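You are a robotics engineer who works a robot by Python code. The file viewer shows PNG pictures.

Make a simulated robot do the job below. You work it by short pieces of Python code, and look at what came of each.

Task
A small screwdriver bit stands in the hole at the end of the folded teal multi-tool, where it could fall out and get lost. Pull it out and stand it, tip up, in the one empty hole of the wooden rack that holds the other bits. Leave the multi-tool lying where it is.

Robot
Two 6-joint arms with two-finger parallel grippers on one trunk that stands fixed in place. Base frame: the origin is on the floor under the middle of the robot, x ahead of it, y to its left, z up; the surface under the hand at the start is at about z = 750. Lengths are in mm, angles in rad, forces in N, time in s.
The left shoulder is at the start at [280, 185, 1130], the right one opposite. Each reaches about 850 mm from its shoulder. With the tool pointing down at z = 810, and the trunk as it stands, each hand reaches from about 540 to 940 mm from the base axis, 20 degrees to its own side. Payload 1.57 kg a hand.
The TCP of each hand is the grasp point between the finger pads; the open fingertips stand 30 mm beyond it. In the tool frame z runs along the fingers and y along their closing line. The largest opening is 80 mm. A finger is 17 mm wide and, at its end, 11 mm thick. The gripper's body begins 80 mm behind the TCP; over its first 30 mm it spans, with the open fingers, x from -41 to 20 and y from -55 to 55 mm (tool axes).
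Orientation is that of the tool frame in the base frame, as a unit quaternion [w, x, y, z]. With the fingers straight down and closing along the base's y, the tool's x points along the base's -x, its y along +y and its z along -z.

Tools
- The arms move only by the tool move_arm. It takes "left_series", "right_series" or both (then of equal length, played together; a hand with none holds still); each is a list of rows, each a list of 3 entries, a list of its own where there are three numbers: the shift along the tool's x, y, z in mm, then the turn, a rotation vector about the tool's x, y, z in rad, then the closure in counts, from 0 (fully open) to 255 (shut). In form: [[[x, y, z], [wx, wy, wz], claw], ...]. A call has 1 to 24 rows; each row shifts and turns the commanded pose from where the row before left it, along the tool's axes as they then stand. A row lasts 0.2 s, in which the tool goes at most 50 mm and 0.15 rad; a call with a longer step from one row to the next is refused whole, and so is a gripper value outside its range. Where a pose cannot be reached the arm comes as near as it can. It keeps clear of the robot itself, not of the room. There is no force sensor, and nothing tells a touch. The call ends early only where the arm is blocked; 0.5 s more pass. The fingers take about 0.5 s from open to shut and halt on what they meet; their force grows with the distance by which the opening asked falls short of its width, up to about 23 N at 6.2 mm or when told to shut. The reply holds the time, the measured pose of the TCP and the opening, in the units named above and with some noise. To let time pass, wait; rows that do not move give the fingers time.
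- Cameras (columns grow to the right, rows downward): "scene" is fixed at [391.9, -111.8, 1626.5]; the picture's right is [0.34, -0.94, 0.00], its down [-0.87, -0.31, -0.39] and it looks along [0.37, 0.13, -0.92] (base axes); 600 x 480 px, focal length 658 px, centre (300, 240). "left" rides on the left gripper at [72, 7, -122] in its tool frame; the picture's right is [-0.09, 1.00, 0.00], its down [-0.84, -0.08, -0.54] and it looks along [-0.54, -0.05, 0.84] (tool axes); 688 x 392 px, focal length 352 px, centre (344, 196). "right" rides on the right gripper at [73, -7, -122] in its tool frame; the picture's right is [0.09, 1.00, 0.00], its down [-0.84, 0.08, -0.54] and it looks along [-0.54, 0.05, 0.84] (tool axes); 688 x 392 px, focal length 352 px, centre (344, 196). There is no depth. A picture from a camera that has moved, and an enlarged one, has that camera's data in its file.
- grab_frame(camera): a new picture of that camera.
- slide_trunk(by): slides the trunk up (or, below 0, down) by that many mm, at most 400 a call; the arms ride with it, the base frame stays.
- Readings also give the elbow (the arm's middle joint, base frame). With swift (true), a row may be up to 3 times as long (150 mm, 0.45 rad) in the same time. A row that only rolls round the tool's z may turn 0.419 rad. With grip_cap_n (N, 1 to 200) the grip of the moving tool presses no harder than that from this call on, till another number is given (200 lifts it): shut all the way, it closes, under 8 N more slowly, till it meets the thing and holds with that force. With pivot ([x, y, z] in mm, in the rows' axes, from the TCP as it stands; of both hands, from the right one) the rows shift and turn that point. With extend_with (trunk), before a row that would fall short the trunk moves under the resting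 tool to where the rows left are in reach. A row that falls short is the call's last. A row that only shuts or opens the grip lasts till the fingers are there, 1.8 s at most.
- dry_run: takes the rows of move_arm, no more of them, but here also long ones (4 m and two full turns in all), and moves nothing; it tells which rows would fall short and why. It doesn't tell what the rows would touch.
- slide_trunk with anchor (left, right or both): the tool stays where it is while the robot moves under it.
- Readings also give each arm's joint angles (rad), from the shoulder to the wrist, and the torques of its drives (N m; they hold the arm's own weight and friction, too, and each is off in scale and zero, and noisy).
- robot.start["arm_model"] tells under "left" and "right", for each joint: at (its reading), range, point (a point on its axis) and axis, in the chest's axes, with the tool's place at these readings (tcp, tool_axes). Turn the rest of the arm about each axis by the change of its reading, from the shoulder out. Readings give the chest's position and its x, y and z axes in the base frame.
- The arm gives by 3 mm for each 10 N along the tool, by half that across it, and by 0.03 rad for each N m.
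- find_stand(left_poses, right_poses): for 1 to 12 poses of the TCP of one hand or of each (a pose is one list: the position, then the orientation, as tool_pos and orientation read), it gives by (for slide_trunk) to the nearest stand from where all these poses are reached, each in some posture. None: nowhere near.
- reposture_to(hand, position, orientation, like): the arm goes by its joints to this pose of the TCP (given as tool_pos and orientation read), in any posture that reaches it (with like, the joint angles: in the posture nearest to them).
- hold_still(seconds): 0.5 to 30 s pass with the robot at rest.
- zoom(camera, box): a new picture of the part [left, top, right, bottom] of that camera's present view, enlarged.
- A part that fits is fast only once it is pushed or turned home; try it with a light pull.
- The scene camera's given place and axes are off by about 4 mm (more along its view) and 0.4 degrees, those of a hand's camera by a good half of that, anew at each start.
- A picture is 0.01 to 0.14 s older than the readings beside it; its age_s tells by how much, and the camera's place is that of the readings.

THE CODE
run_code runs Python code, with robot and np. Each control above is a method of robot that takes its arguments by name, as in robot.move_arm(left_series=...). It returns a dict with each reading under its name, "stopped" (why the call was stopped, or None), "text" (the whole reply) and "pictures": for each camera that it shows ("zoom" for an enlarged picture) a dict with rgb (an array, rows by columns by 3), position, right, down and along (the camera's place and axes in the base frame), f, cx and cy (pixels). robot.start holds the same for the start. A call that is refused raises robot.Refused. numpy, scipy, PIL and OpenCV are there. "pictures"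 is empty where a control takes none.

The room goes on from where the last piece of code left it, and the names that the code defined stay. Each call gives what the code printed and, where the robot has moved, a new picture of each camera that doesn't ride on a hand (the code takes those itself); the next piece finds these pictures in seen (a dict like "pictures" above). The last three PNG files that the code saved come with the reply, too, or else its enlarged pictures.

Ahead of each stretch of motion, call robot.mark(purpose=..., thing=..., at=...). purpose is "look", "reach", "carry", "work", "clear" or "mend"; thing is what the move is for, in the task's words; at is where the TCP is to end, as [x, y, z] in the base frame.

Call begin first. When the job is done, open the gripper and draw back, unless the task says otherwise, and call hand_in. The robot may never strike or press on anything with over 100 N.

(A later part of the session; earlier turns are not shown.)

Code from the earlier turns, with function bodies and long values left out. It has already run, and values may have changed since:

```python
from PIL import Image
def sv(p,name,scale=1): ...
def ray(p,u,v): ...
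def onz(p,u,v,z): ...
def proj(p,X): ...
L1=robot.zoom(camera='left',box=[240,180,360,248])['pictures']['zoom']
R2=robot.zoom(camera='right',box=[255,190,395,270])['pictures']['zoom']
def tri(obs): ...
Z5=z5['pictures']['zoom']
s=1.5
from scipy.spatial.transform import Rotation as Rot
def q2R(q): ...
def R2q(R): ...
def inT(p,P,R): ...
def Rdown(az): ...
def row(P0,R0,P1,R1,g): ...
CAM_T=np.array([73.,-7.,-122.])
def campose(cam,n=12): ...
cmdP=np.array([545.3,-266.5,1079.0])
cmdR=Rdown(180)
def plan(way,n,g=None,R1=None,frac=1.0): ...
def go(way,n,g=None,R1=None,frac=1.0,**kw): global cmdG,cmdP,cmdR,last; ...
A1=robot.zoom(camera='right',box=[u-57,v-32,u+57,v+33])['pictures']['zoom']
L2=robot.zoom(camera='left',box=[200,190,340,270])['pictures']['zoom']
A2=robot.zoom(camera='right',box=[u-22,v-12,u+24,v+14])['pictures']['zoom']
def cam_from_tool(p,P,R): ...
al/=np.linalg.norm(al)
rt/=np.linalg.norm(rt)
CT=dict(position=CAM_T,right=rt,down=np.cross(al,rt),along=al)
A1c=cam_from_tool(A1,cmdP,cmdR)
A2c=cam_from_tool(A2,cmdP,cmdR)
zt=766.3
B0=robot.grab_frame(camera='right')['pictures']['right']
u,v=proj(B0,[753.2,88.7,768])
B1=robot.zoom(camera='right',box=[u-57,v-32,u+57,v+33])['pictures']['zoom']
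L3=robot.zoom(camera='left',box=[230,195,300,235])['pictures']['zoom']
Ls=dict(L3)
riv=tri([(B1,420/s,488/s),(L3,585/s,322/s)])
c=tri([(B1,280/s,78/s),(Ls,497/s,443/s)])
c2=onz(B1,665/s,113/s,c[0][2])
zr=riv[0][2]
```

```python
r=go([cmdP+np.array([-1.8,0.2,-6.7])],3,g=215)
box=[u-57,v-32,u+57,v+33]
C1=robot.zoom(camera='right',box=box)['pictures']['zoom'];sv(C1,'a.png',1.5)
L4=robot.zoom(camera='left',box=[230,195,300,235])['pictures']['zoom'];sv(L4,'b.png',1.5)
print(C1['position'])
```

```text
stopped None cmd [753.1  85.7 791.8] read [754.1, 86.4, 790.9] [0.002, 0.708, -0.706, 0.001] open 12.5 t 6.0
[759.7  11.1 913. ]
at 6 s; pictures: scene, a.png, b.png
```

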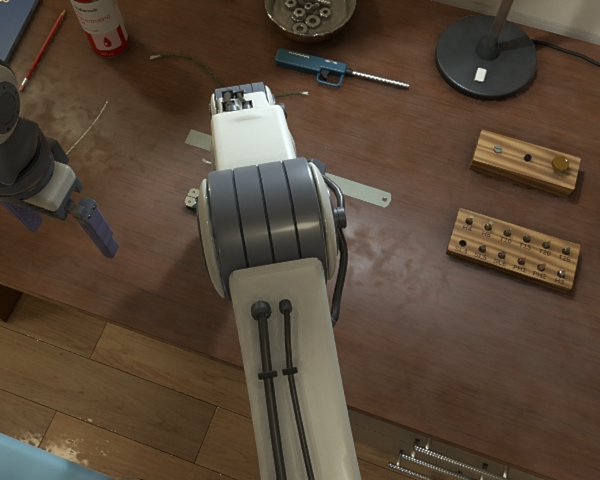

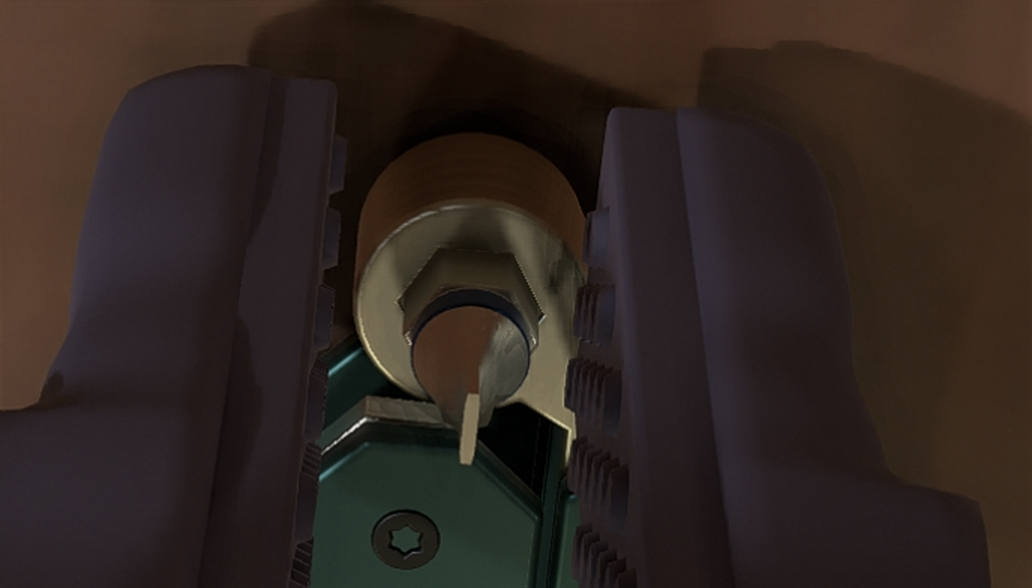

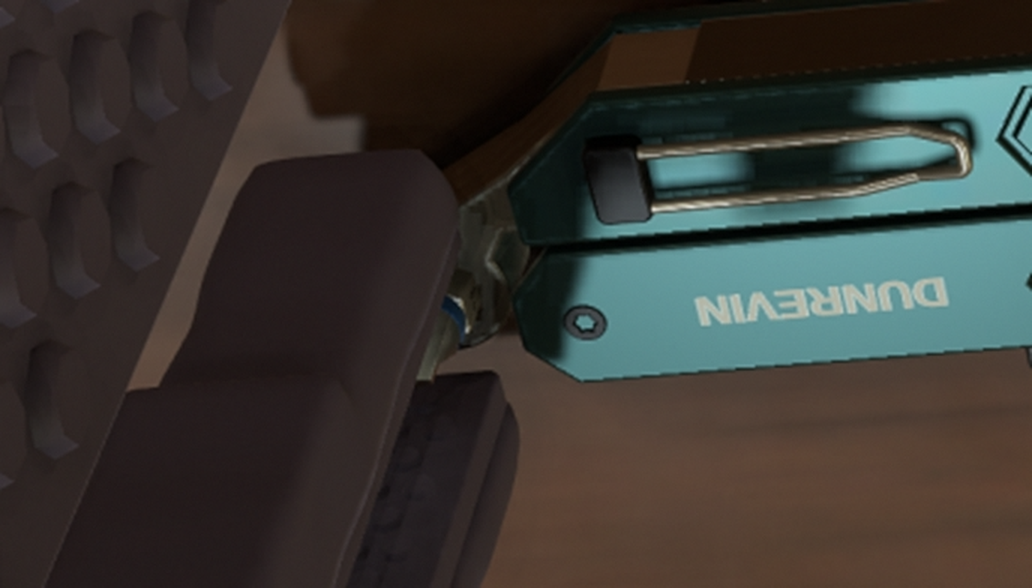

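```python
Ls=dict(L4);Ls['position']=L4['position']+np.array([0,-16.7,0])
riv=tri([(C1,405/s,539/s),(L4,585/s,323/s)]);c=tri([(C1,336/s,81/s),(Ls,499/s,371/s)])
print('riv',riv,'corner',c)
c1=onz(C1,336/s,81/s,c[0][2]);c2=onz(C1,609/s,107/s,c[0][2]);print(c1,c2,'mid',(c1+c2)/2)
zr=riv[0][2]
print('handle end',[onz(C1,a/s,b/s,zr).round(1) for a,b in[(364,428),(460,432)]])
for dz in(-4,-3.5,-3): print('hole',dz,[onz(C1,a/s,b/s,zr+dz)[:2].round(2) for a,b in[(398,303),(546,315)]])
for dz in(2,): print('band',dz,[onz(C1,a/s,b/s,zr+dz)[:2].round(2) for a,b in[(410,356),(531,363)]])
for dz in(9,10,11): print('tip',dz,onz(C1,469/s,429/s,zr+dz).round(2))
```

```text
riv (array([755.788952  , 100.7715008 , 765.27621615]), [0.35, 0.35]) corner (array([761.31551892,  75.01114279, 764.0123357 ]), [0.23, 0.23])
[761.15339052  74.8372627  764.0123357 ] [747.35743092  74.91002063 764.0123357 ] mid [754.25541072  74.87364167 764.0123357 ]
handle end [array([758.3,  93.8, 765.3]), array([753.2,  93.6, 765.3])]
hole -4 [array([757.  ,  88.32]), array([749.08,  88.27])]
hole -3.5 [array([757.01,  88.07]), array([749.12,  88.02])]
hole -3 [array([757.02,  87.81]), array([749.15,  87.76])]
band 2 [array([756.24,  88.25]), array([749.98,  88.06])]
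tip 9 [753.14  88.35 774.28]
tip 10 [753.18  87.8  775.28]
tip 11 [753.23  87.24 776.28]
at 6 s; pictures: none, as the robot has not moved
```

```python
p1=cmdP+np.array([-1.1,0.1,-0.9])
rows=[row(cmdP,cmdR,p1,cmdR,220),[[0,0,0],[0,0,0],225],[[0,0,0],[0,0,0],255]]
last=robot.move_arm(right_series=rows,grip_cap_n=16);cmdP=p1;cmdG=255
print(last['stopped'],last['right_tool_pos'],last['right_opening'],last['clock'])
D1=robot.zoom(camera='right',box=box)['pictures']['zoom'];sv(D1,'a.png',1.5)
L5=robot.zoom(camera='left',box=[230,195,300,235])['pictures']['zoom'];sv(L5,'b.png',1.5)
```

```text
None [752.2, 85.6, 792.8] 5.9 7.0
at 7 s; pictures: scene, a.png, b.png
```

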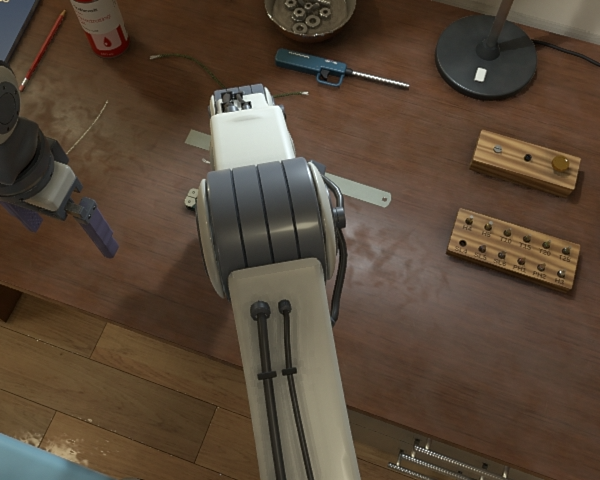

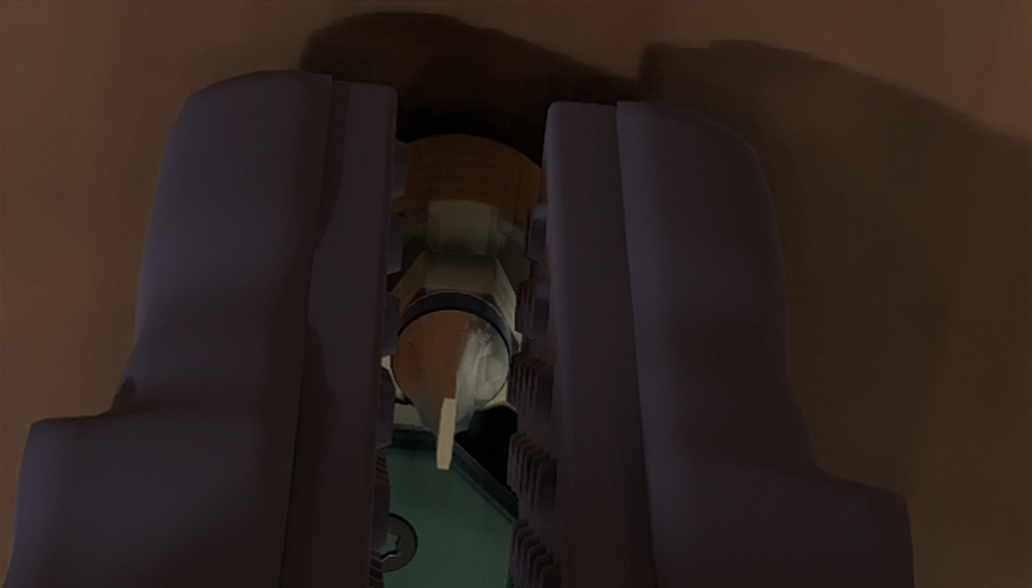

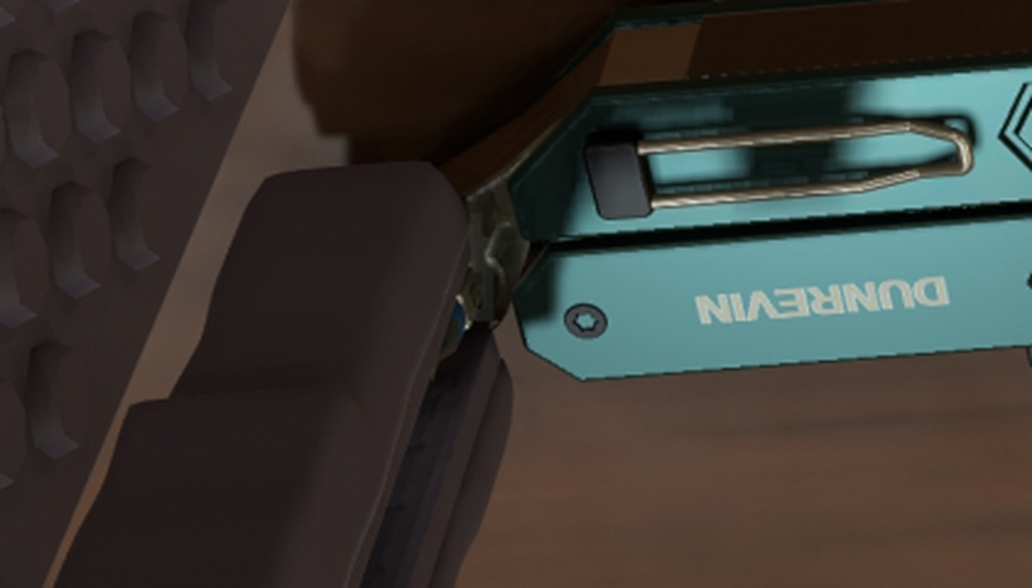

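```python
robot.mark(purpose='work',thing='screwdriver bit (pull it out of the multi-tool)',at=[752,85.8,812])
r=go([cmdP+np.array([0,0,6.])],4)
E1=robot.zoom(camera='right',box=box)['pictures']['zoom'];sv(E1,'a.png',1.5)
L6=robot.zoom(camera='left',box=[230,195,300,235])['pictures']['zoom'];sv(L6,'b.png',1.5)
```

```text
stopped None cmd [752.   85.8 796.9] read [751.4, 85.8, 797.1] [0.0, 0.708, -0.706, 0.001] open 6.0 t 8.3
at 8 s; pictures: scene, a.png, b.png
```

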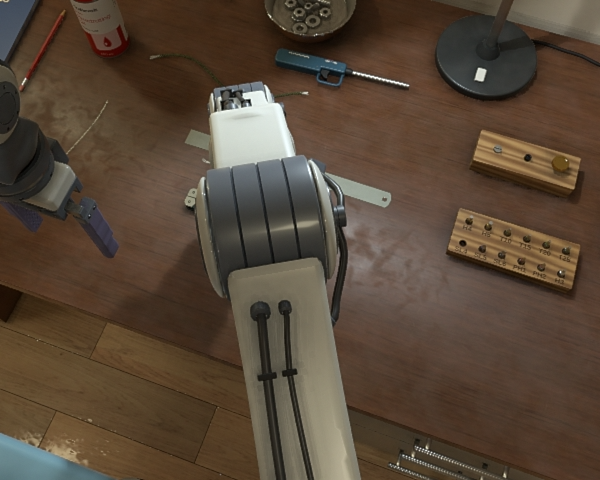

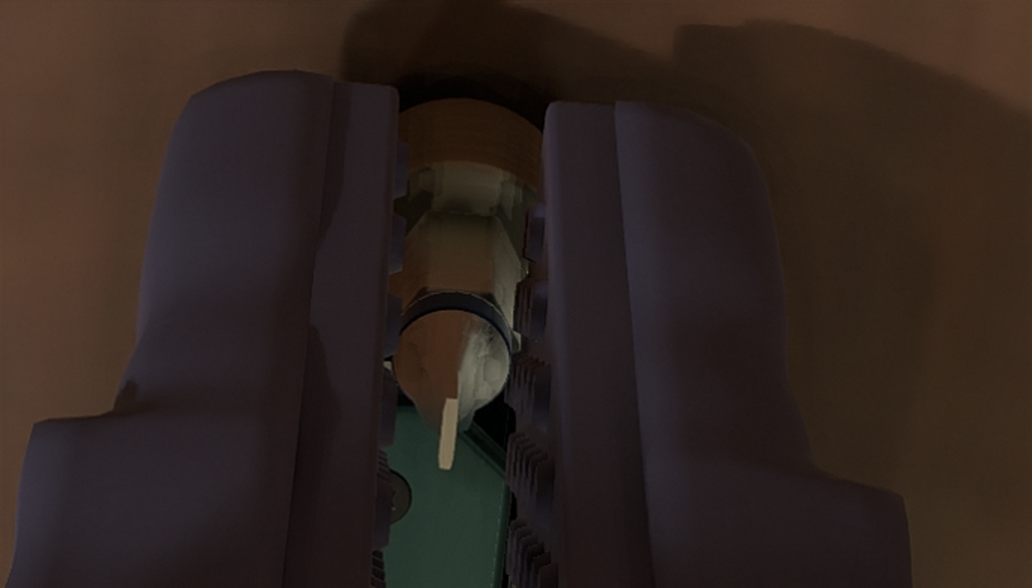

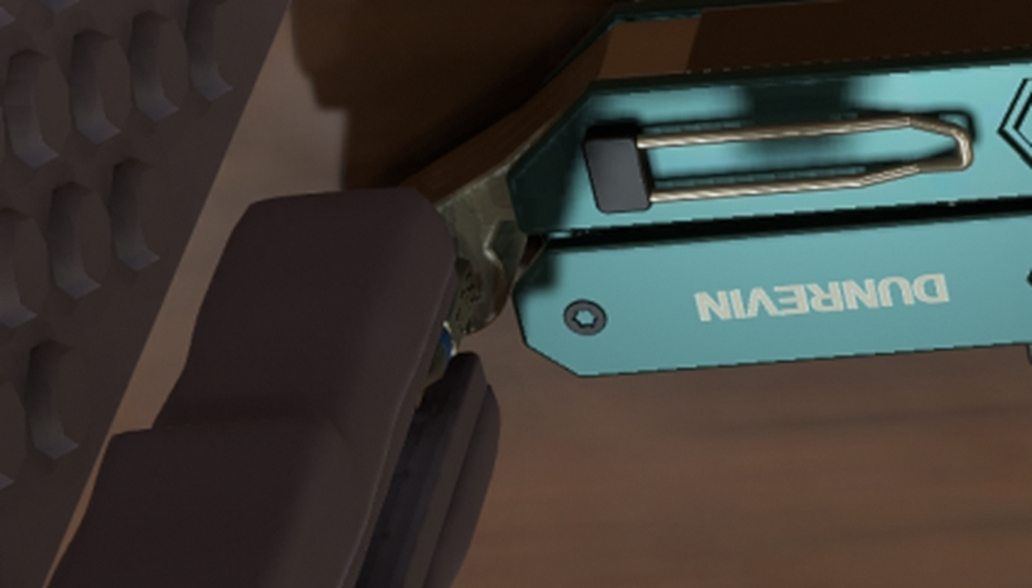

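```python
r=go([cmdP+np.array([0.6,0,8.]),cmdP+np.array([0.6,0,24.])],6)
G1=robot.zoom(camera='right',box=box)['pictures']['zoom'];sv(G1,'a.png',1.5)
L7=robot.zoom(camera='left',box=[230,195,300,235])['pictures']['zoom'];sv(L7,'b.png',1.5)
L8=robot.zoom(camera='left',box=[0,240,105,300])['pictures']['zoom'];sv(L8,'c.png',1.5)
```

```text
stopped None cmd [752.6  85.8 820.9] read [752.0, 85.2, 822.1] [0.0, 0.708, -0.706, 0.001] open 6.0 t 9.8
at 10 s; pictures: scene, a.png, b.png, c.png
```

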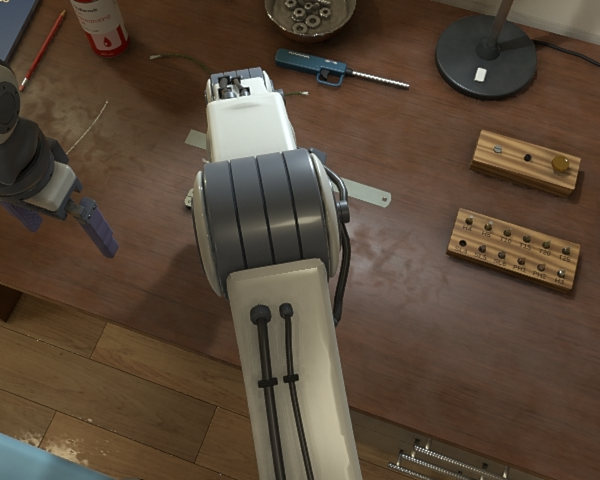

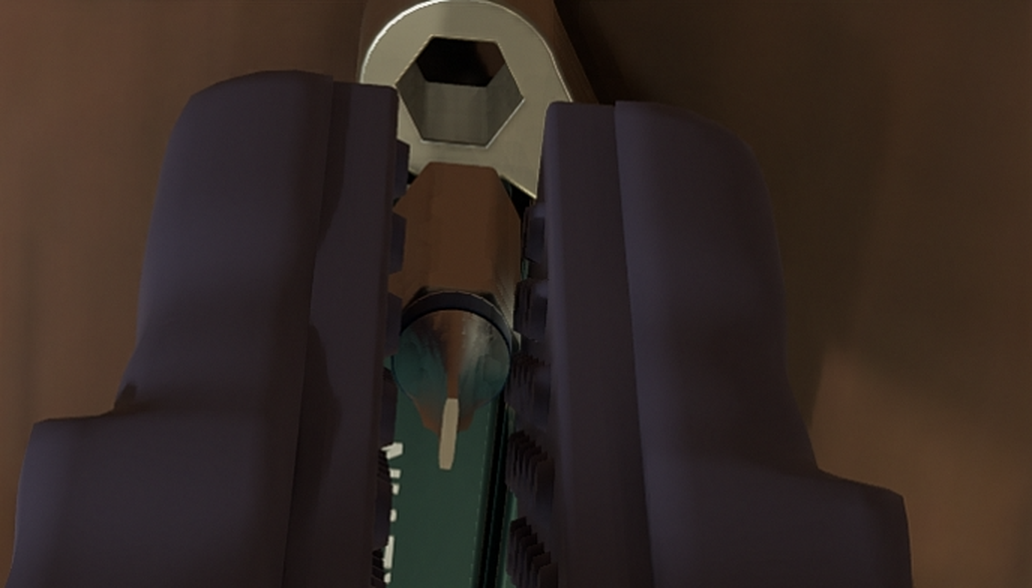

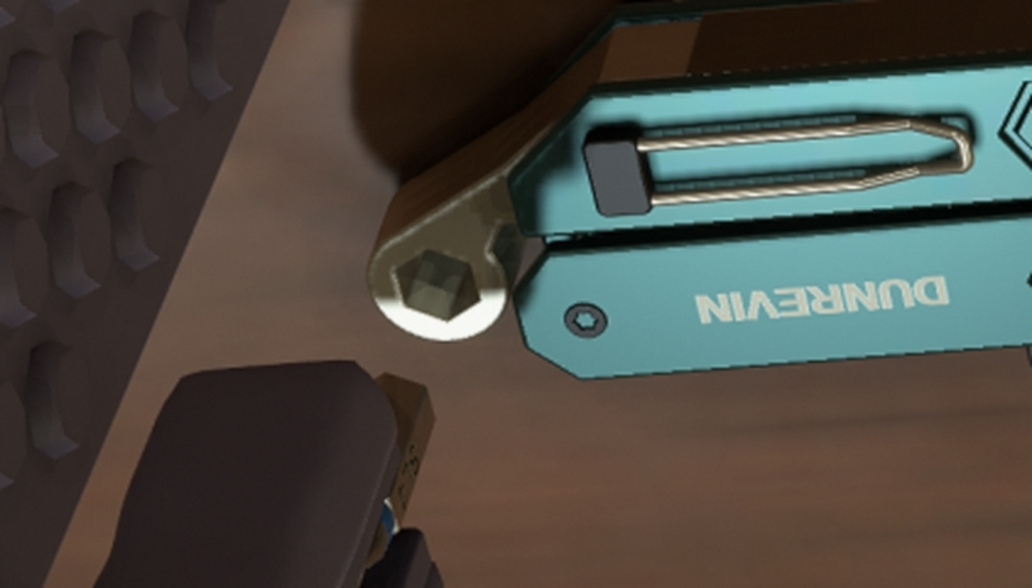

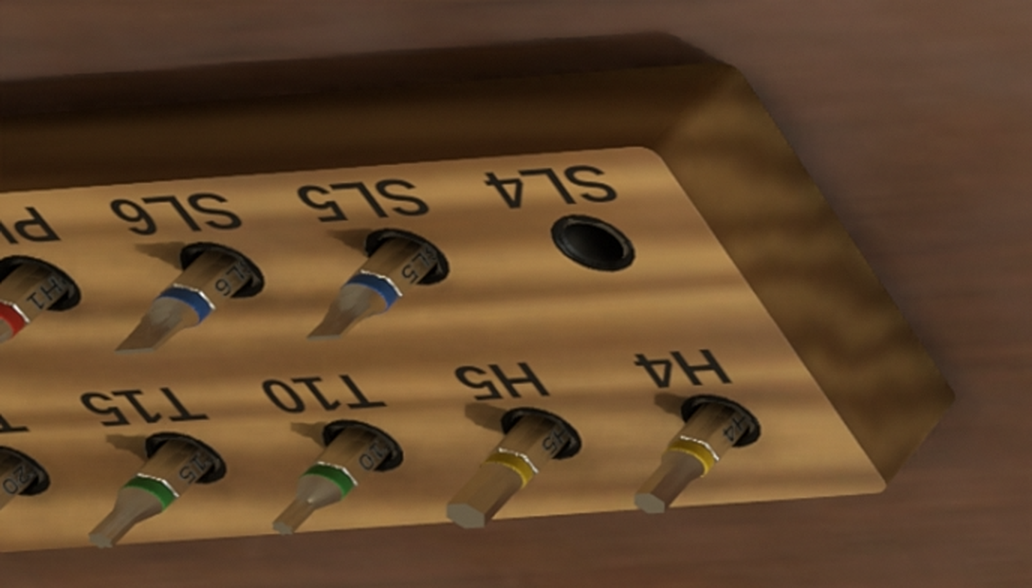

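```python
H=tri([(L8,593/s,242/s),(R2,818/s,287/s)]);print('hole LR',H)
print('hole LRS',tri([(L8,593/s,242/s),(R2,818/s,287/s),(Z5,179,282)]))
print('SL5 tip',tri([(L8,323/s,337/s),(R2,687/s,324/s)]),'H4',tri([(L8,651/s,502/s),(R2,800/s,466/s)]))
# the bit's lower end: middle of the front flat's bottom edge (right cam), middle of back flat's bottom edge (left cam)
Ls=dict(L7);Ls['position']=L7['position']+np.array([0,-6.35,0])
b=tri([(G1,461/s,163/s),(Ls,431/s,402/s)]);print('bottom front',b)
t=tri([(G1,457/s,289/s),(Ls,394/s,517/s)]);print('hex top front',t)
print('ring',tri([(G1,460/s,91/s),(L7,436/s,285/s)]),'riv L',onz(L7,586/s,320/s,766))
print(G1['position'])
# same in the tool frame with the nominal mount
G1t=cam_from_tool(G1,np.zeros(3),np.eye(3))
for nm,(a,b_),zs in[('padL',(398,86),[30]),('padR',(549,101),[30]),('bot',(461,163),[41,42,43,44]),('hextop',(457,289),[27,28,29]),('tip',(448,434),[17,18,19])]:
    print(nm,[onz(G1t,a/s,b_/s,z).round(2) for z in zs])
```

```text
hole LR (array([ 807.92584385, -207.99858171,  768.8827177 ]), [0.59, 0.59])
hole LRS (array([ 807.25319036, -207.70458182,  769.08914632]), [0.99, 0.43, 0.83])
SL5 tip (array([ 807.77259545, -236.08899569,  784.93292826]), [0.81, 0.81]) H4 (array([ 844.439864  , -208.12035377,  784.51981713]), [0.63, 0.63])
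bottom front (array([752.42484283,  85.76810702, 781.5767818 ]), [0.92, 0.92])
hex top front (array([752.52670175,  85.8054794 , 797.09793574]), [0.86, 0.86])
ring (array([752.36868107,  88.95757674, 764.22461487]), [0.88, 0.88]) riv L [755.27073251 101.37602746 766.        ]
[758.5  12.5 944.4]
padL [array([ 7.36, -5.58, 30.  ])]
padR [array([ 7.25,  2.22, 30.  ])]
bot [array([-1.66, -1.62, 41.  ]), array([-2.12, -1.59, 42.  ]), array([-2.58, -1.56, 43.  ]), array([-3.04, -1.53, 44.  ])]
hextop [array([-2.41, -1.66, 27.  ]), array([-2.92, -1.63, 28.  ]), array([-3.42, -1.59, 29.  ])]
tip [array([-5.46, -1.77, 17.  ]), array([-6.03, -1.73, 18.  ]), array([-6.59, -1.69, 19.  ])]
at 10 s; pictures: none, as the robot has not moved
```

```python
robot.mark(purpose='carry',thing='screwdriver bit to the empty hole of the rack',at=[806.2,-209.8,802])
way=[[760,45,848],[799,-170,852],[806.2,-208,835]]
rows,_,_,_=plan(way,13);print(max(np.linalg.norm(r_[0]) for r_ in rows),robot.dry_run(right_series=rows)['text'])
r=go(way,13)
box2=[u-57,v-50,u+57,v+15]
H1=robot.zoom(camera='right',box=box2)['pictures']['zoom'];sv(H1,'a.png',1.5)
lbox=[10,245,90,291]
L9=robot.zoom(camera='left',box=lbox)['pictures']['zoom'];sv(L9,'b.png',1.5)
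H0=robot.grab_frame(camera='right')['pictures']['right'];sv(H0,'c.png',1.5)
print(H1['position'])
```

```text
30.188652457378815 every row is in reach
stopped None cmd [ 806.2 -208.   835. ] read [805.4, -208.4, 834.9] [0.0, 0.708, -0.706, 0.001] open 5.5 t 12.8
[ 811.2 -280.3  957.9]
at 13 s; pictures: scene, a.png, b.png, c.png
```

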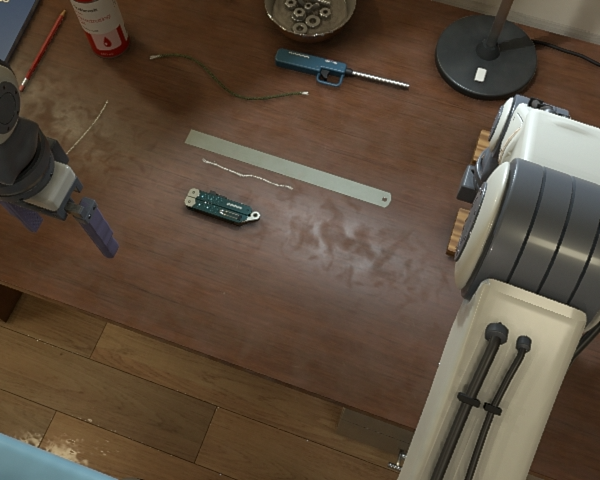

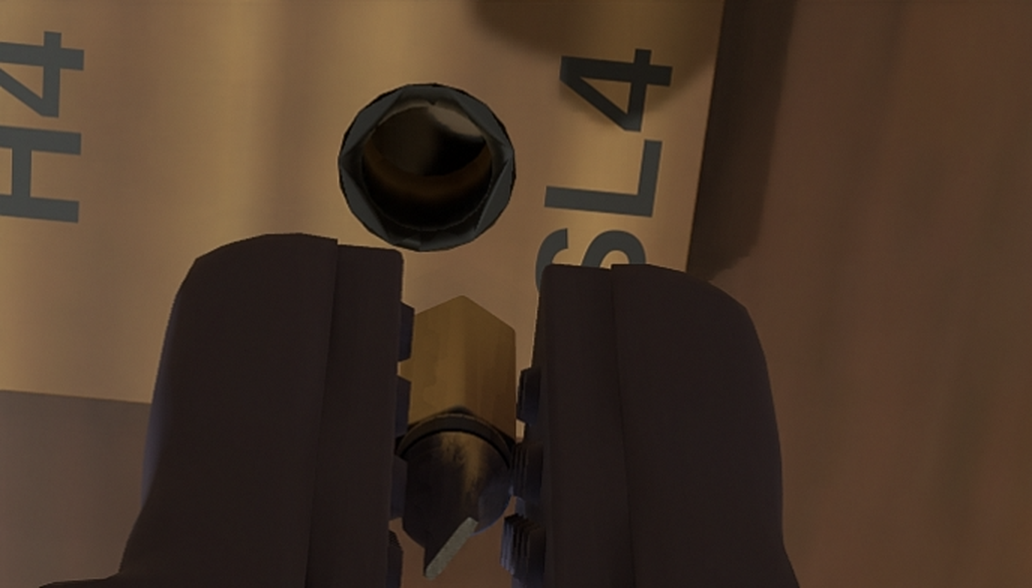

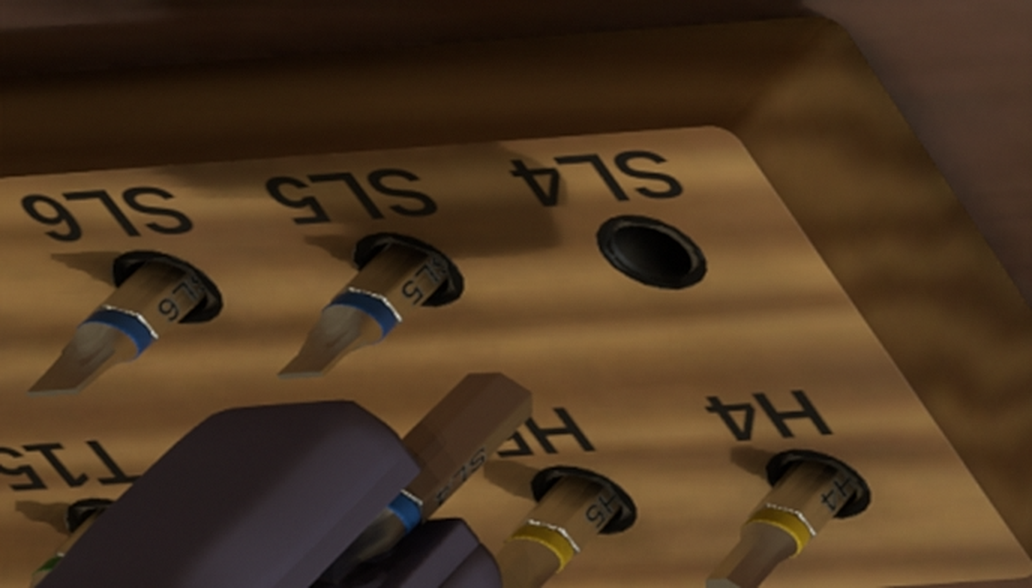

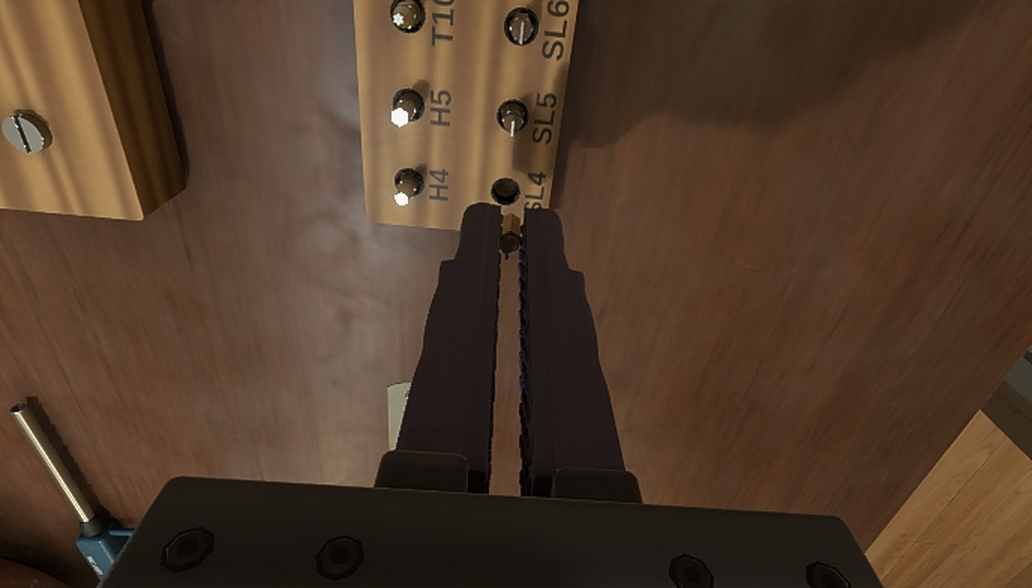

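```python
def bright(p,name,gam=0.5,scale=1.5):
    a=(255*(p['rgb']/255.)**gam).astype(np.uint8);im=Image.fromarray(a);im=im.resize((int(im.width*scale),int(im.height*scale)),Image.LANCZOS);im.save(name)
H2=robot.zoom(camera='right',box=[337-21,127-12,337+21,127+12])['pictures']['zoom'];bright(H2,'a.png')
H3=robot.zoom(camera='right',box=[340-33,157-19,340+33,157+19])['pictures']['zoom'];bright(H3,'b.png')
H4=robot.zoom(camera='right',box=[342-28,79-16,342+28,79+16])['pictures']['zoom'];bright(H4,'c.png')
```

```text
at 13 s; pictures: a.png, b.png, c.png
```

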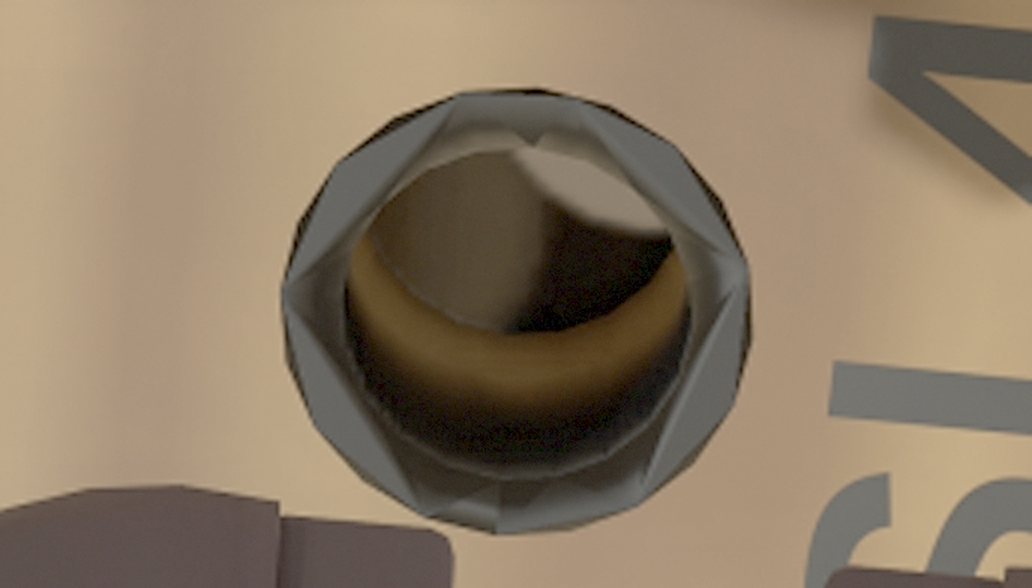

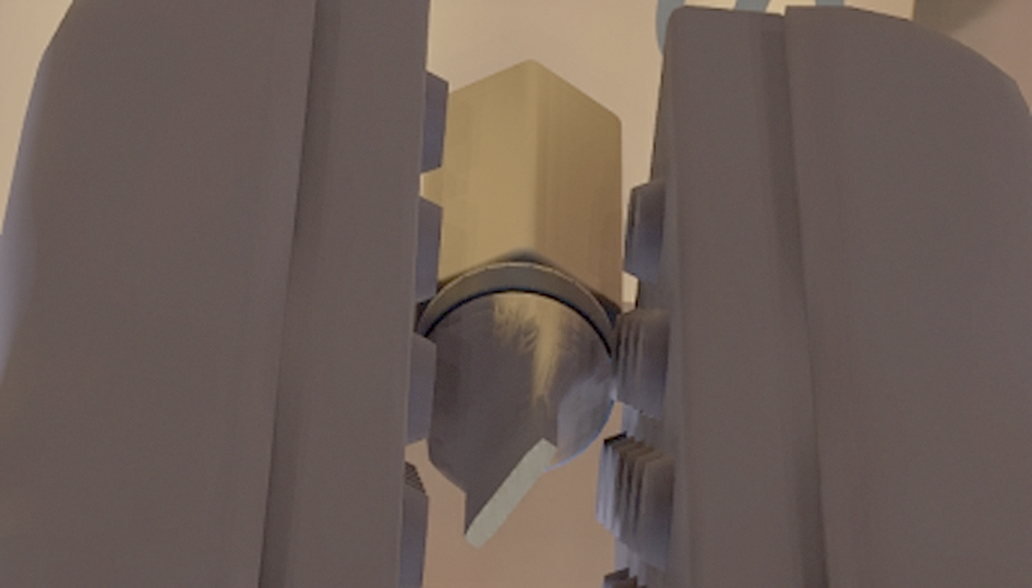

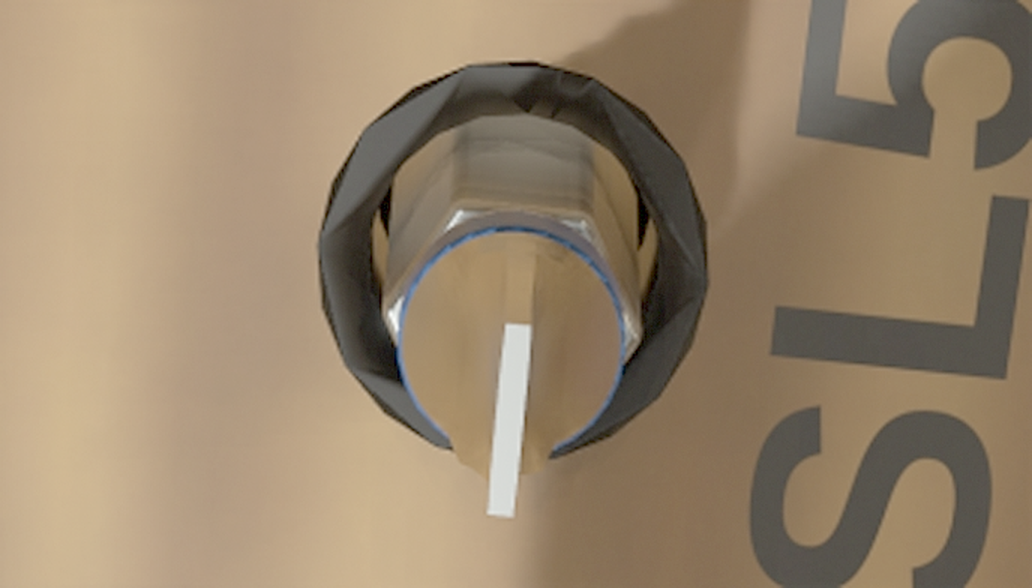

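```python
L10=robot.zoom(camera='left',box=[30,268,62,293])['pictures']['zoom'];bright(L10,'a.png',0.6)
from scipy.optimize import least_squares
def hexv(az,z,rad=3.6): return np.array([rad*np.cos(np.radians(az)),rad*np.sin(np.radians(az)),z])
def fitbit(obs,x0):
    def res(x):
        Rb=Rot.from_rotvec(x[3:6]).as_matrix();out=[]
        for p,(a,b),m in obs:
            q=dict(p)
            if p is not None and p['along'][1]<0.2: q['position']=p['position']+x[6]*nrm
            X=x[:3]+Rb@m;dep=(X-q['position'])@q['along']
            out+=list((proj(q,X)-np.array([a,b])/s)*dep/q['f'])
        return np.array(out)
    f=least_squares(res,x0);return f.x,f.fun
dl=np.array([310,-429,-350.]);dr=np.array([-5,78,-165.]);nrm=np.cross(dl,dr);nrm/=np.linalg.norm(nrm)
obs=[(H3,(532,59),hexv(270,0)),(H3,(621,120),hexv(210,0)),(H3,(526,252),hexv(270,15.5)),(H3,(510,493),np.array([0,0,25.3])),
     (L9,(470,374),hexv(210,0)),(L9,(500,373),hexv(150,0)),(L9,(531,391),hexv(90,0)),(L9,(532,412),hexv(30,0)),(L9,(421,505),hexv(90,15.5))]
x,f=fitbit(obs,[806,-203,795,0,0,0,0]);print(x[:3].round(2),np.degrees(x[3:6]).round(1),x[6],f.round(2))
Lq=dict(L9);Lq['position']=L9['position']+x[6]*nrm
hc=tri([(H2,517/s,312/s),(Lq,652/s,252/s)]);print('hole',hc,'delta',hc[0]-x[:3])
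print('rim',[onz(H2,a/s,b/s,hc[0][2]).round(2) for a,b in[(282,292),(752,300),(520,89),(505,534)]])
print('inner',[onz(H2,a/s,b/s,hc[0][2]-0.7).round(2) for a,b in[(345,305),(692,315),(520,148),(515,479)]])
```

```text
[ 805.87 -204.11  794.63] [2.7 0.6 0.3] 1.136058829982626 [ 0.02 -0.    0.06 -0.03 -0.04 -0.12 -0.04  0.14 -0.15 -0.13  0.01 -0.15
  0.14  0.11  0.12  0.17 -0.11 -0.01]
hole (array([ 808.19661644, -205.5415843 ,  771.01573572]), [0.05, 0.05]) delta [  2.33060915  -1.42865898 -23.6140311 ]
rim [array([ 813.66, -205.53,  771.02]), array([ 802.71, -206.39,  771.02]), array([ 808.55, -210.99,  771.02]), array([ 807.96, -199.98,  771.02])]
inner [array([ 812.18, -205.07,  770.32]), array([ 804.04, -205.61,  770.32]), array([ 808.42, -209.31,  770.32]), array([ 807.83, -201.1 ,  770.32])]
at 13 s; pictures: a.png
```

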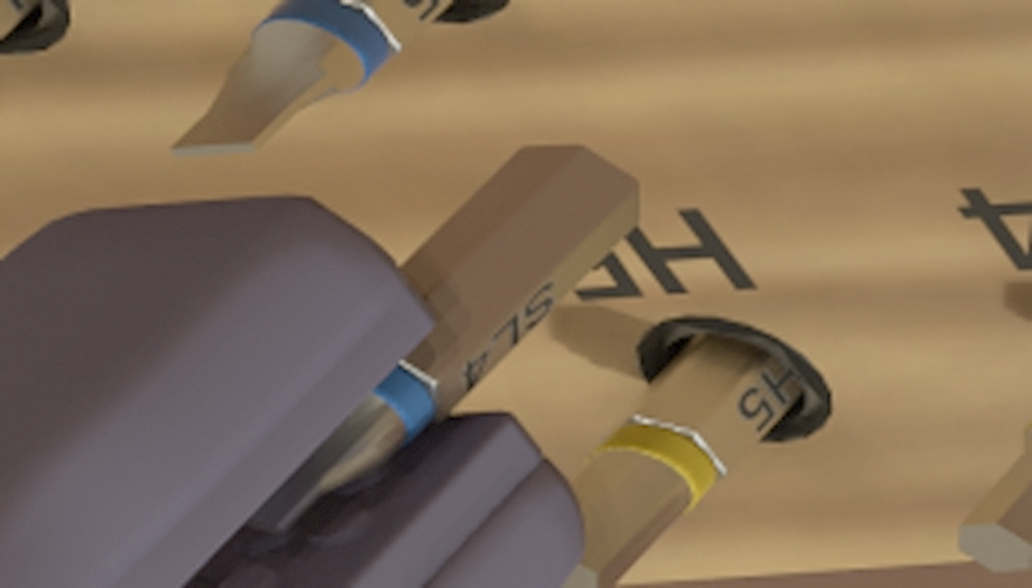

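```python
foot_t=np.array([-4.3,0,43.3])
def target(dfoot,rotdeg=(0,0,0)):
    Rn=Rot.from_rotvec(np.radians(rotdeg)).as_matrix()@cmdR
    return cmdP+cmdR@foot_t+np.array(dfoot)-Rn@foot_t,Rn
p,Rn=target([1.8,-1.4,-21.0],(-2.6,-0.3,0));print(p)
r=go([p],6,R1=Rn,frac=0.8)
I1=robot.zoom(camera='right',box=[340-40,150-23,340+40,150+23])['pictures']['zoom'];bright(I1,'a.png')
L11=robot.zoom(camera='left',box=[40,255,80,278])['pictures']['zoom'];bright(L11,'b.png',0.6)
I0=robot.grab_frame(camera='right')['pictures']['right'];sv(I0,'c.png',1.5)
```

```text
[ 807.77284981 -207.43136505  814.14989229]
stopped None cmd [ 807.77 -207.43  814.15] read [806.7, -206.0, 814.6] [-0.014, -0.706, 0.708, -0.018] open 5.5 t 14.4
at 14 s; pictures: scene, a.png, b.png, c.png
```

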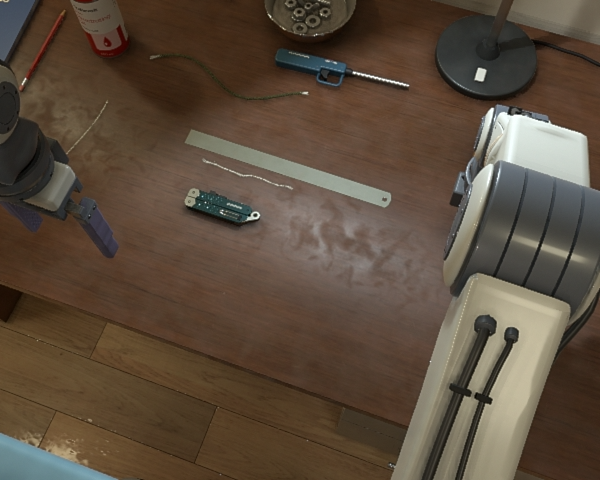

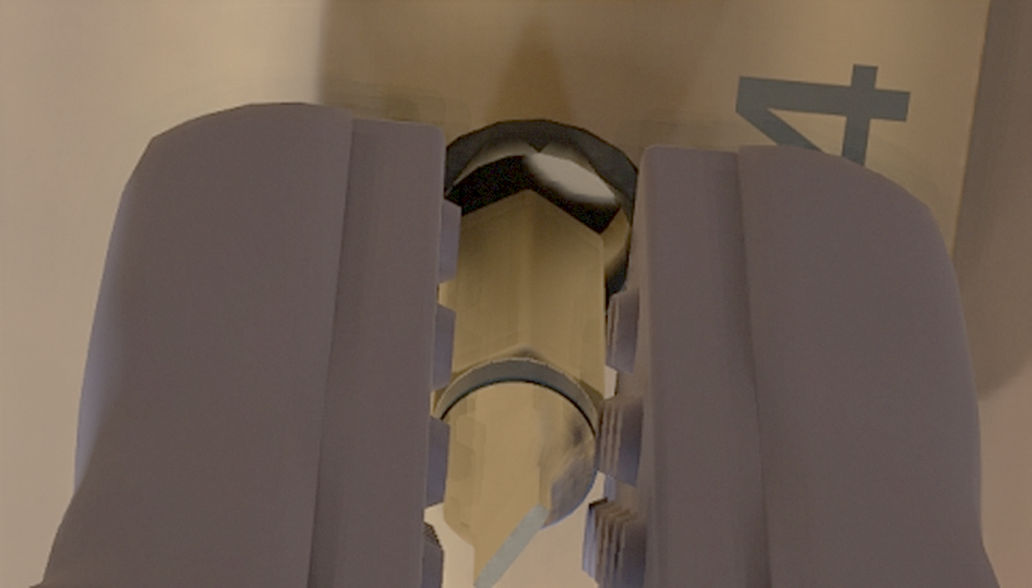

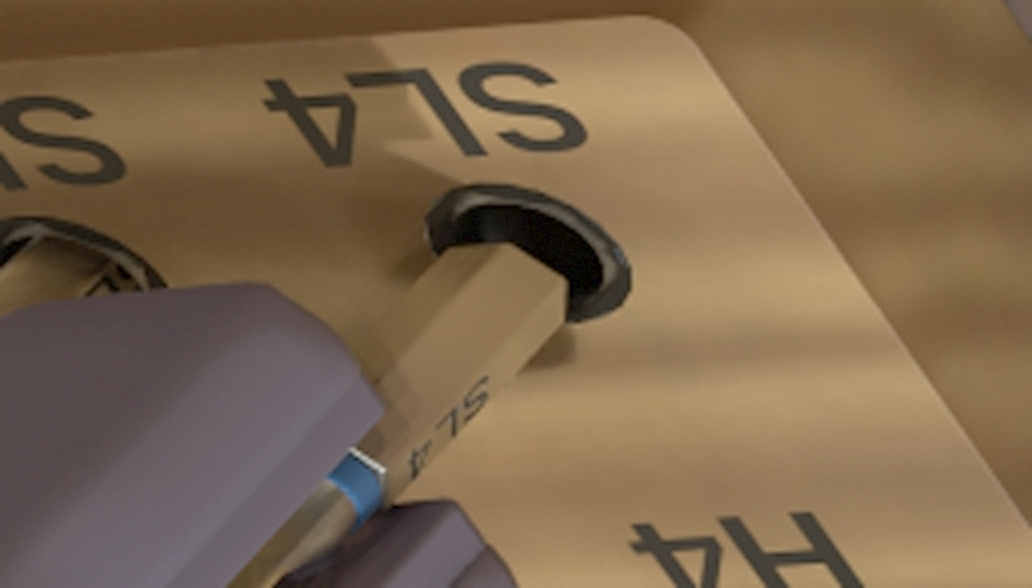

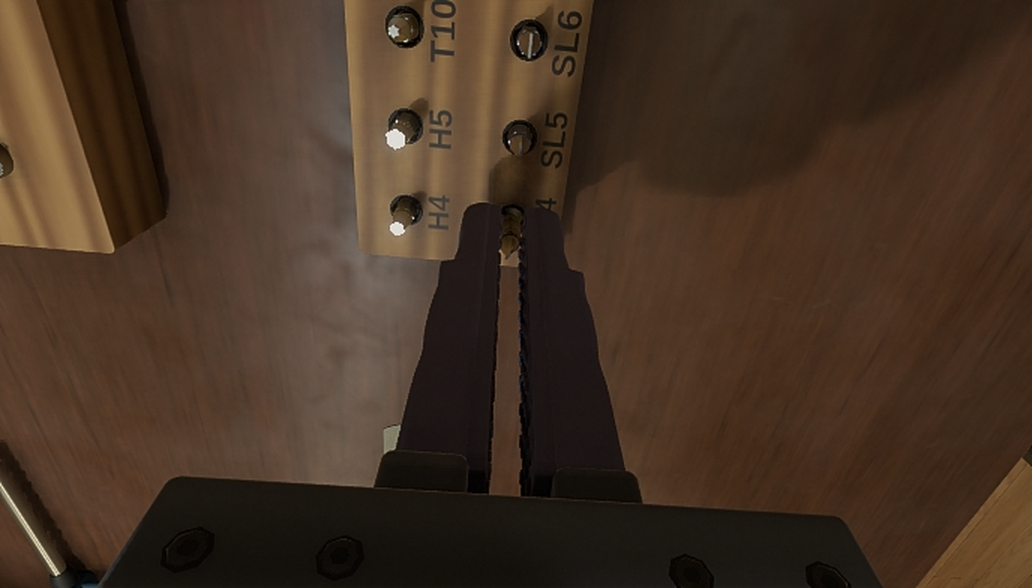

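```python
# features on the rack seen in both right-camera stops, relative to the hole's centre
zc=hc[0][2]
fe={'four_top':(onz(H1,561/s,57/s,zc-0.3),(739,76)),'notch':(onz(H2,537/s,147/s,zc-0.7),(540,152))}
obs=[(I1,(528,188),hexv(270,0)),(I1,(603,238),hexv(210,0)),(I1,(524,349),hexv(270,15.5)),(I1,(510,549),np.array([0,0,25.3])),
     (L11,(449,246),hexv(210,0)),(L11,(508,243),hexv(150,0)),(L11,(567,279),hexv(90,0)),(L11,(568,319),hexv(30,0)),(L11,(385,473),hexv(150,15.5))]
x2,f=fitbit(obs,[806,-203,775,0,0,0,0]);print(x2[:3].round(2),np.degrees(x2[3:6]).round(1),x2[6],f.round(2))
Lq=dict(L11);Lq['position']=L11['position']+x2[6]*nrm
def resh(h):
    out=[]
    for k,(X,(a,b)) in fe.items():
        Xn=h+X-hc[0];out+=list((proj(I1,Xn)-np.array([a,b])/s)*180/I1['f'])
    out+=list((proj(Lq,h)-np.array([528.5,253])/s)*540/Lq['f'])
    return np.array(out)
fh=least_squares(resh,hc[0]);print('hole',fh.x.round(2),fh.fun.round(2),'delta',(fh.x-x2[:3]).round(2))
print('check L hole px',proj(L11,onz(L9,652/s,252/s,769))*s)
im=Image.open('a.png').convert('RGB');from PIL import ImageDraw
d=ImageDraw.Draw(im)
for a in range(0,360,10):
    for rad,dz in((5.5,0),(4.08,-0.7)):
        q=proj(I1,fh.x+hexv(a,dz,rad))*s;d.ellipse([q[0]-1.5,q[1]-1.5,q[0]+1.5,q[1]+1.5],fill='red')
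im.save('d.png')
```

```text
[ 808.63 -206.32  772.67] [-4.   2.9 -6.8] 0.4331809143211312 [ 0.77 -0.59  0.5  -0.28 -0.17  0.14 -1.1   0.74  0.32  0.27  0.7   0.33
  0.53  0.36 -0.07  0.26 -1.44 -1.26]
hole [ 808.35 -206.03  770.83] [ 0.29 -0.15  0.36 -0.17  0.39  0.51] delta [-0.28  0.29 -1.84]
check L hole px [530.55559234 252.55357321]
at 14 s; pictures: d.png
```

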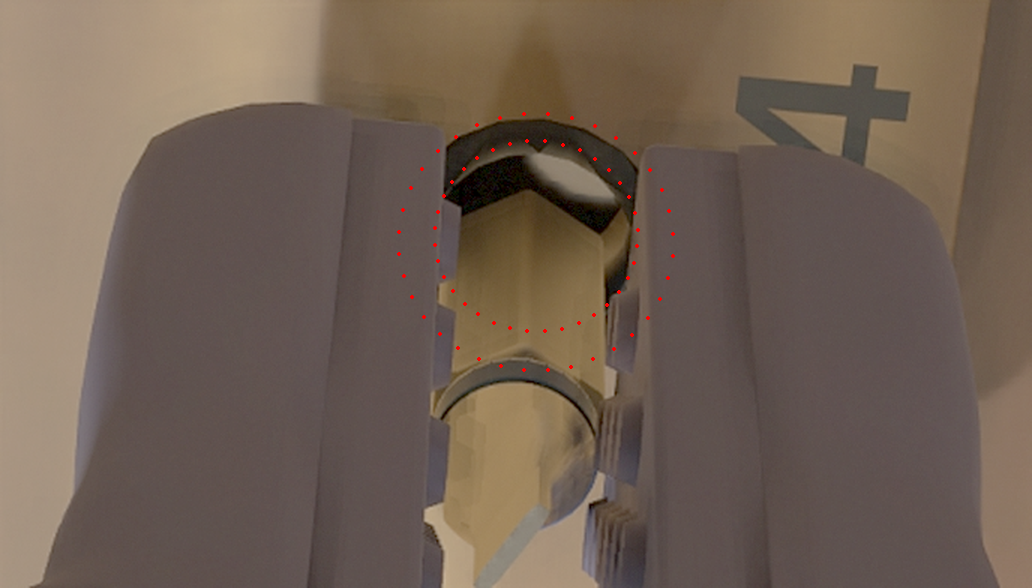

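```python
obs[-1]=(L11,(385,473),hexv(90,15.5));obs.append((L11,(353,449),hexv(150,15.5)))
x2,f=fitbit(obs,[806,-203,775,0,0,0,0]);print(x2[:3].round(2),np.degrees(x2[3:6]).round(1),x2[6],f.round(2))
Lq=dict(L11);Lq['position']=L11['position']+x2[6]*nrm
rimR=[(447,147),(480,127),(505,120),(545,120),(575,127),(610,146),(637,170)]
rimL=[(424,222),(450,192),(495,183),(550,195),(600,228),(631,270),(626,300),(595,319)]
def resh(h):
    out=[np.linalg.norm((onz(I1,a/s,b/s,h[2])-h)[:2])-5.47 for a,b in rimR]
    out+=[np.linalg.norm((onz(Lq,a/s,b/s,h[2]-0.1)-h)[:2])-5.47 for a,b in rimL]
    return np.array(out)
fh=least_squares(resh,hc[0]);print('hole',fh.x.round(2),fh.fun.round(2),'delta',(fh.x-x2[:3]).round(2))
```

```text
[ 808.88 -205.86  772.9 ] [-1.3  0.8 -2.8] 1.1260475531717749 [ 0.24 -0.21  0.13 -0.09 -0.05 -0.05 -0.33  0.34  0.16  0.03  0.32  0.03
  0.2   0.11 -0.14  0.11  0.51  0.24 -1.03 -0.54]
hole [ 808.5  -205.84  770.92] [-0.02  0.06  0.07 -0.   -0.04 -0.11 -0.11  0.18 -0.02  0.08  0.13 -0.11
  0.04  0.02  0.02] delta [-0.38  0.02 -1.98]
at 14 s; pictures: none, as the robot has not moved
```

```python
x2,f=fitbit(obs[:-1],[806,-203,775,0,0,0,0]);print(x2[:3].round(2),np.degrees(x2[3:6]).round(1),f.round(2),(fh.x-x2[:3]).round(2))
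r=go([cmdP+np.array([-0.4,0,-6.0])],4)
J1=robot.zoom(camera='right',box=[340-40,150-23,340+40,150+23])['pictures']['zoom'];bright(J1,'a.png')
L12=robot.zoom(camera='left',box=[40,255,80,278])['pictures']['zoom'];bright(L12,'b.png',0.6)
print(last['right_joint torques'])
```

```text
[ 808.84 -205.63  773.05] [0.  0.3 0.9] [ 0.03  0.01  0.05 -0.03 -0.07 -0.13 -0.01  0.15  0.07  0.04  0.06 -0.06
  0.02 -0.03 -0.05  0.04 -0.09  0.01] [-0.34 -0.21 -2.14]
stopped None cmd [ 807.37 -207.43  808.15] read [809.0, -207.7, 811.8] [0.014, 0.707, -0.707, 0.018] open 5.7 t 15.5
[1.45, -19.92, -0.27, -5.06, -0.2, -0.41, -0.05]
at 15 s; pictures: scene, a.png, b.png
```

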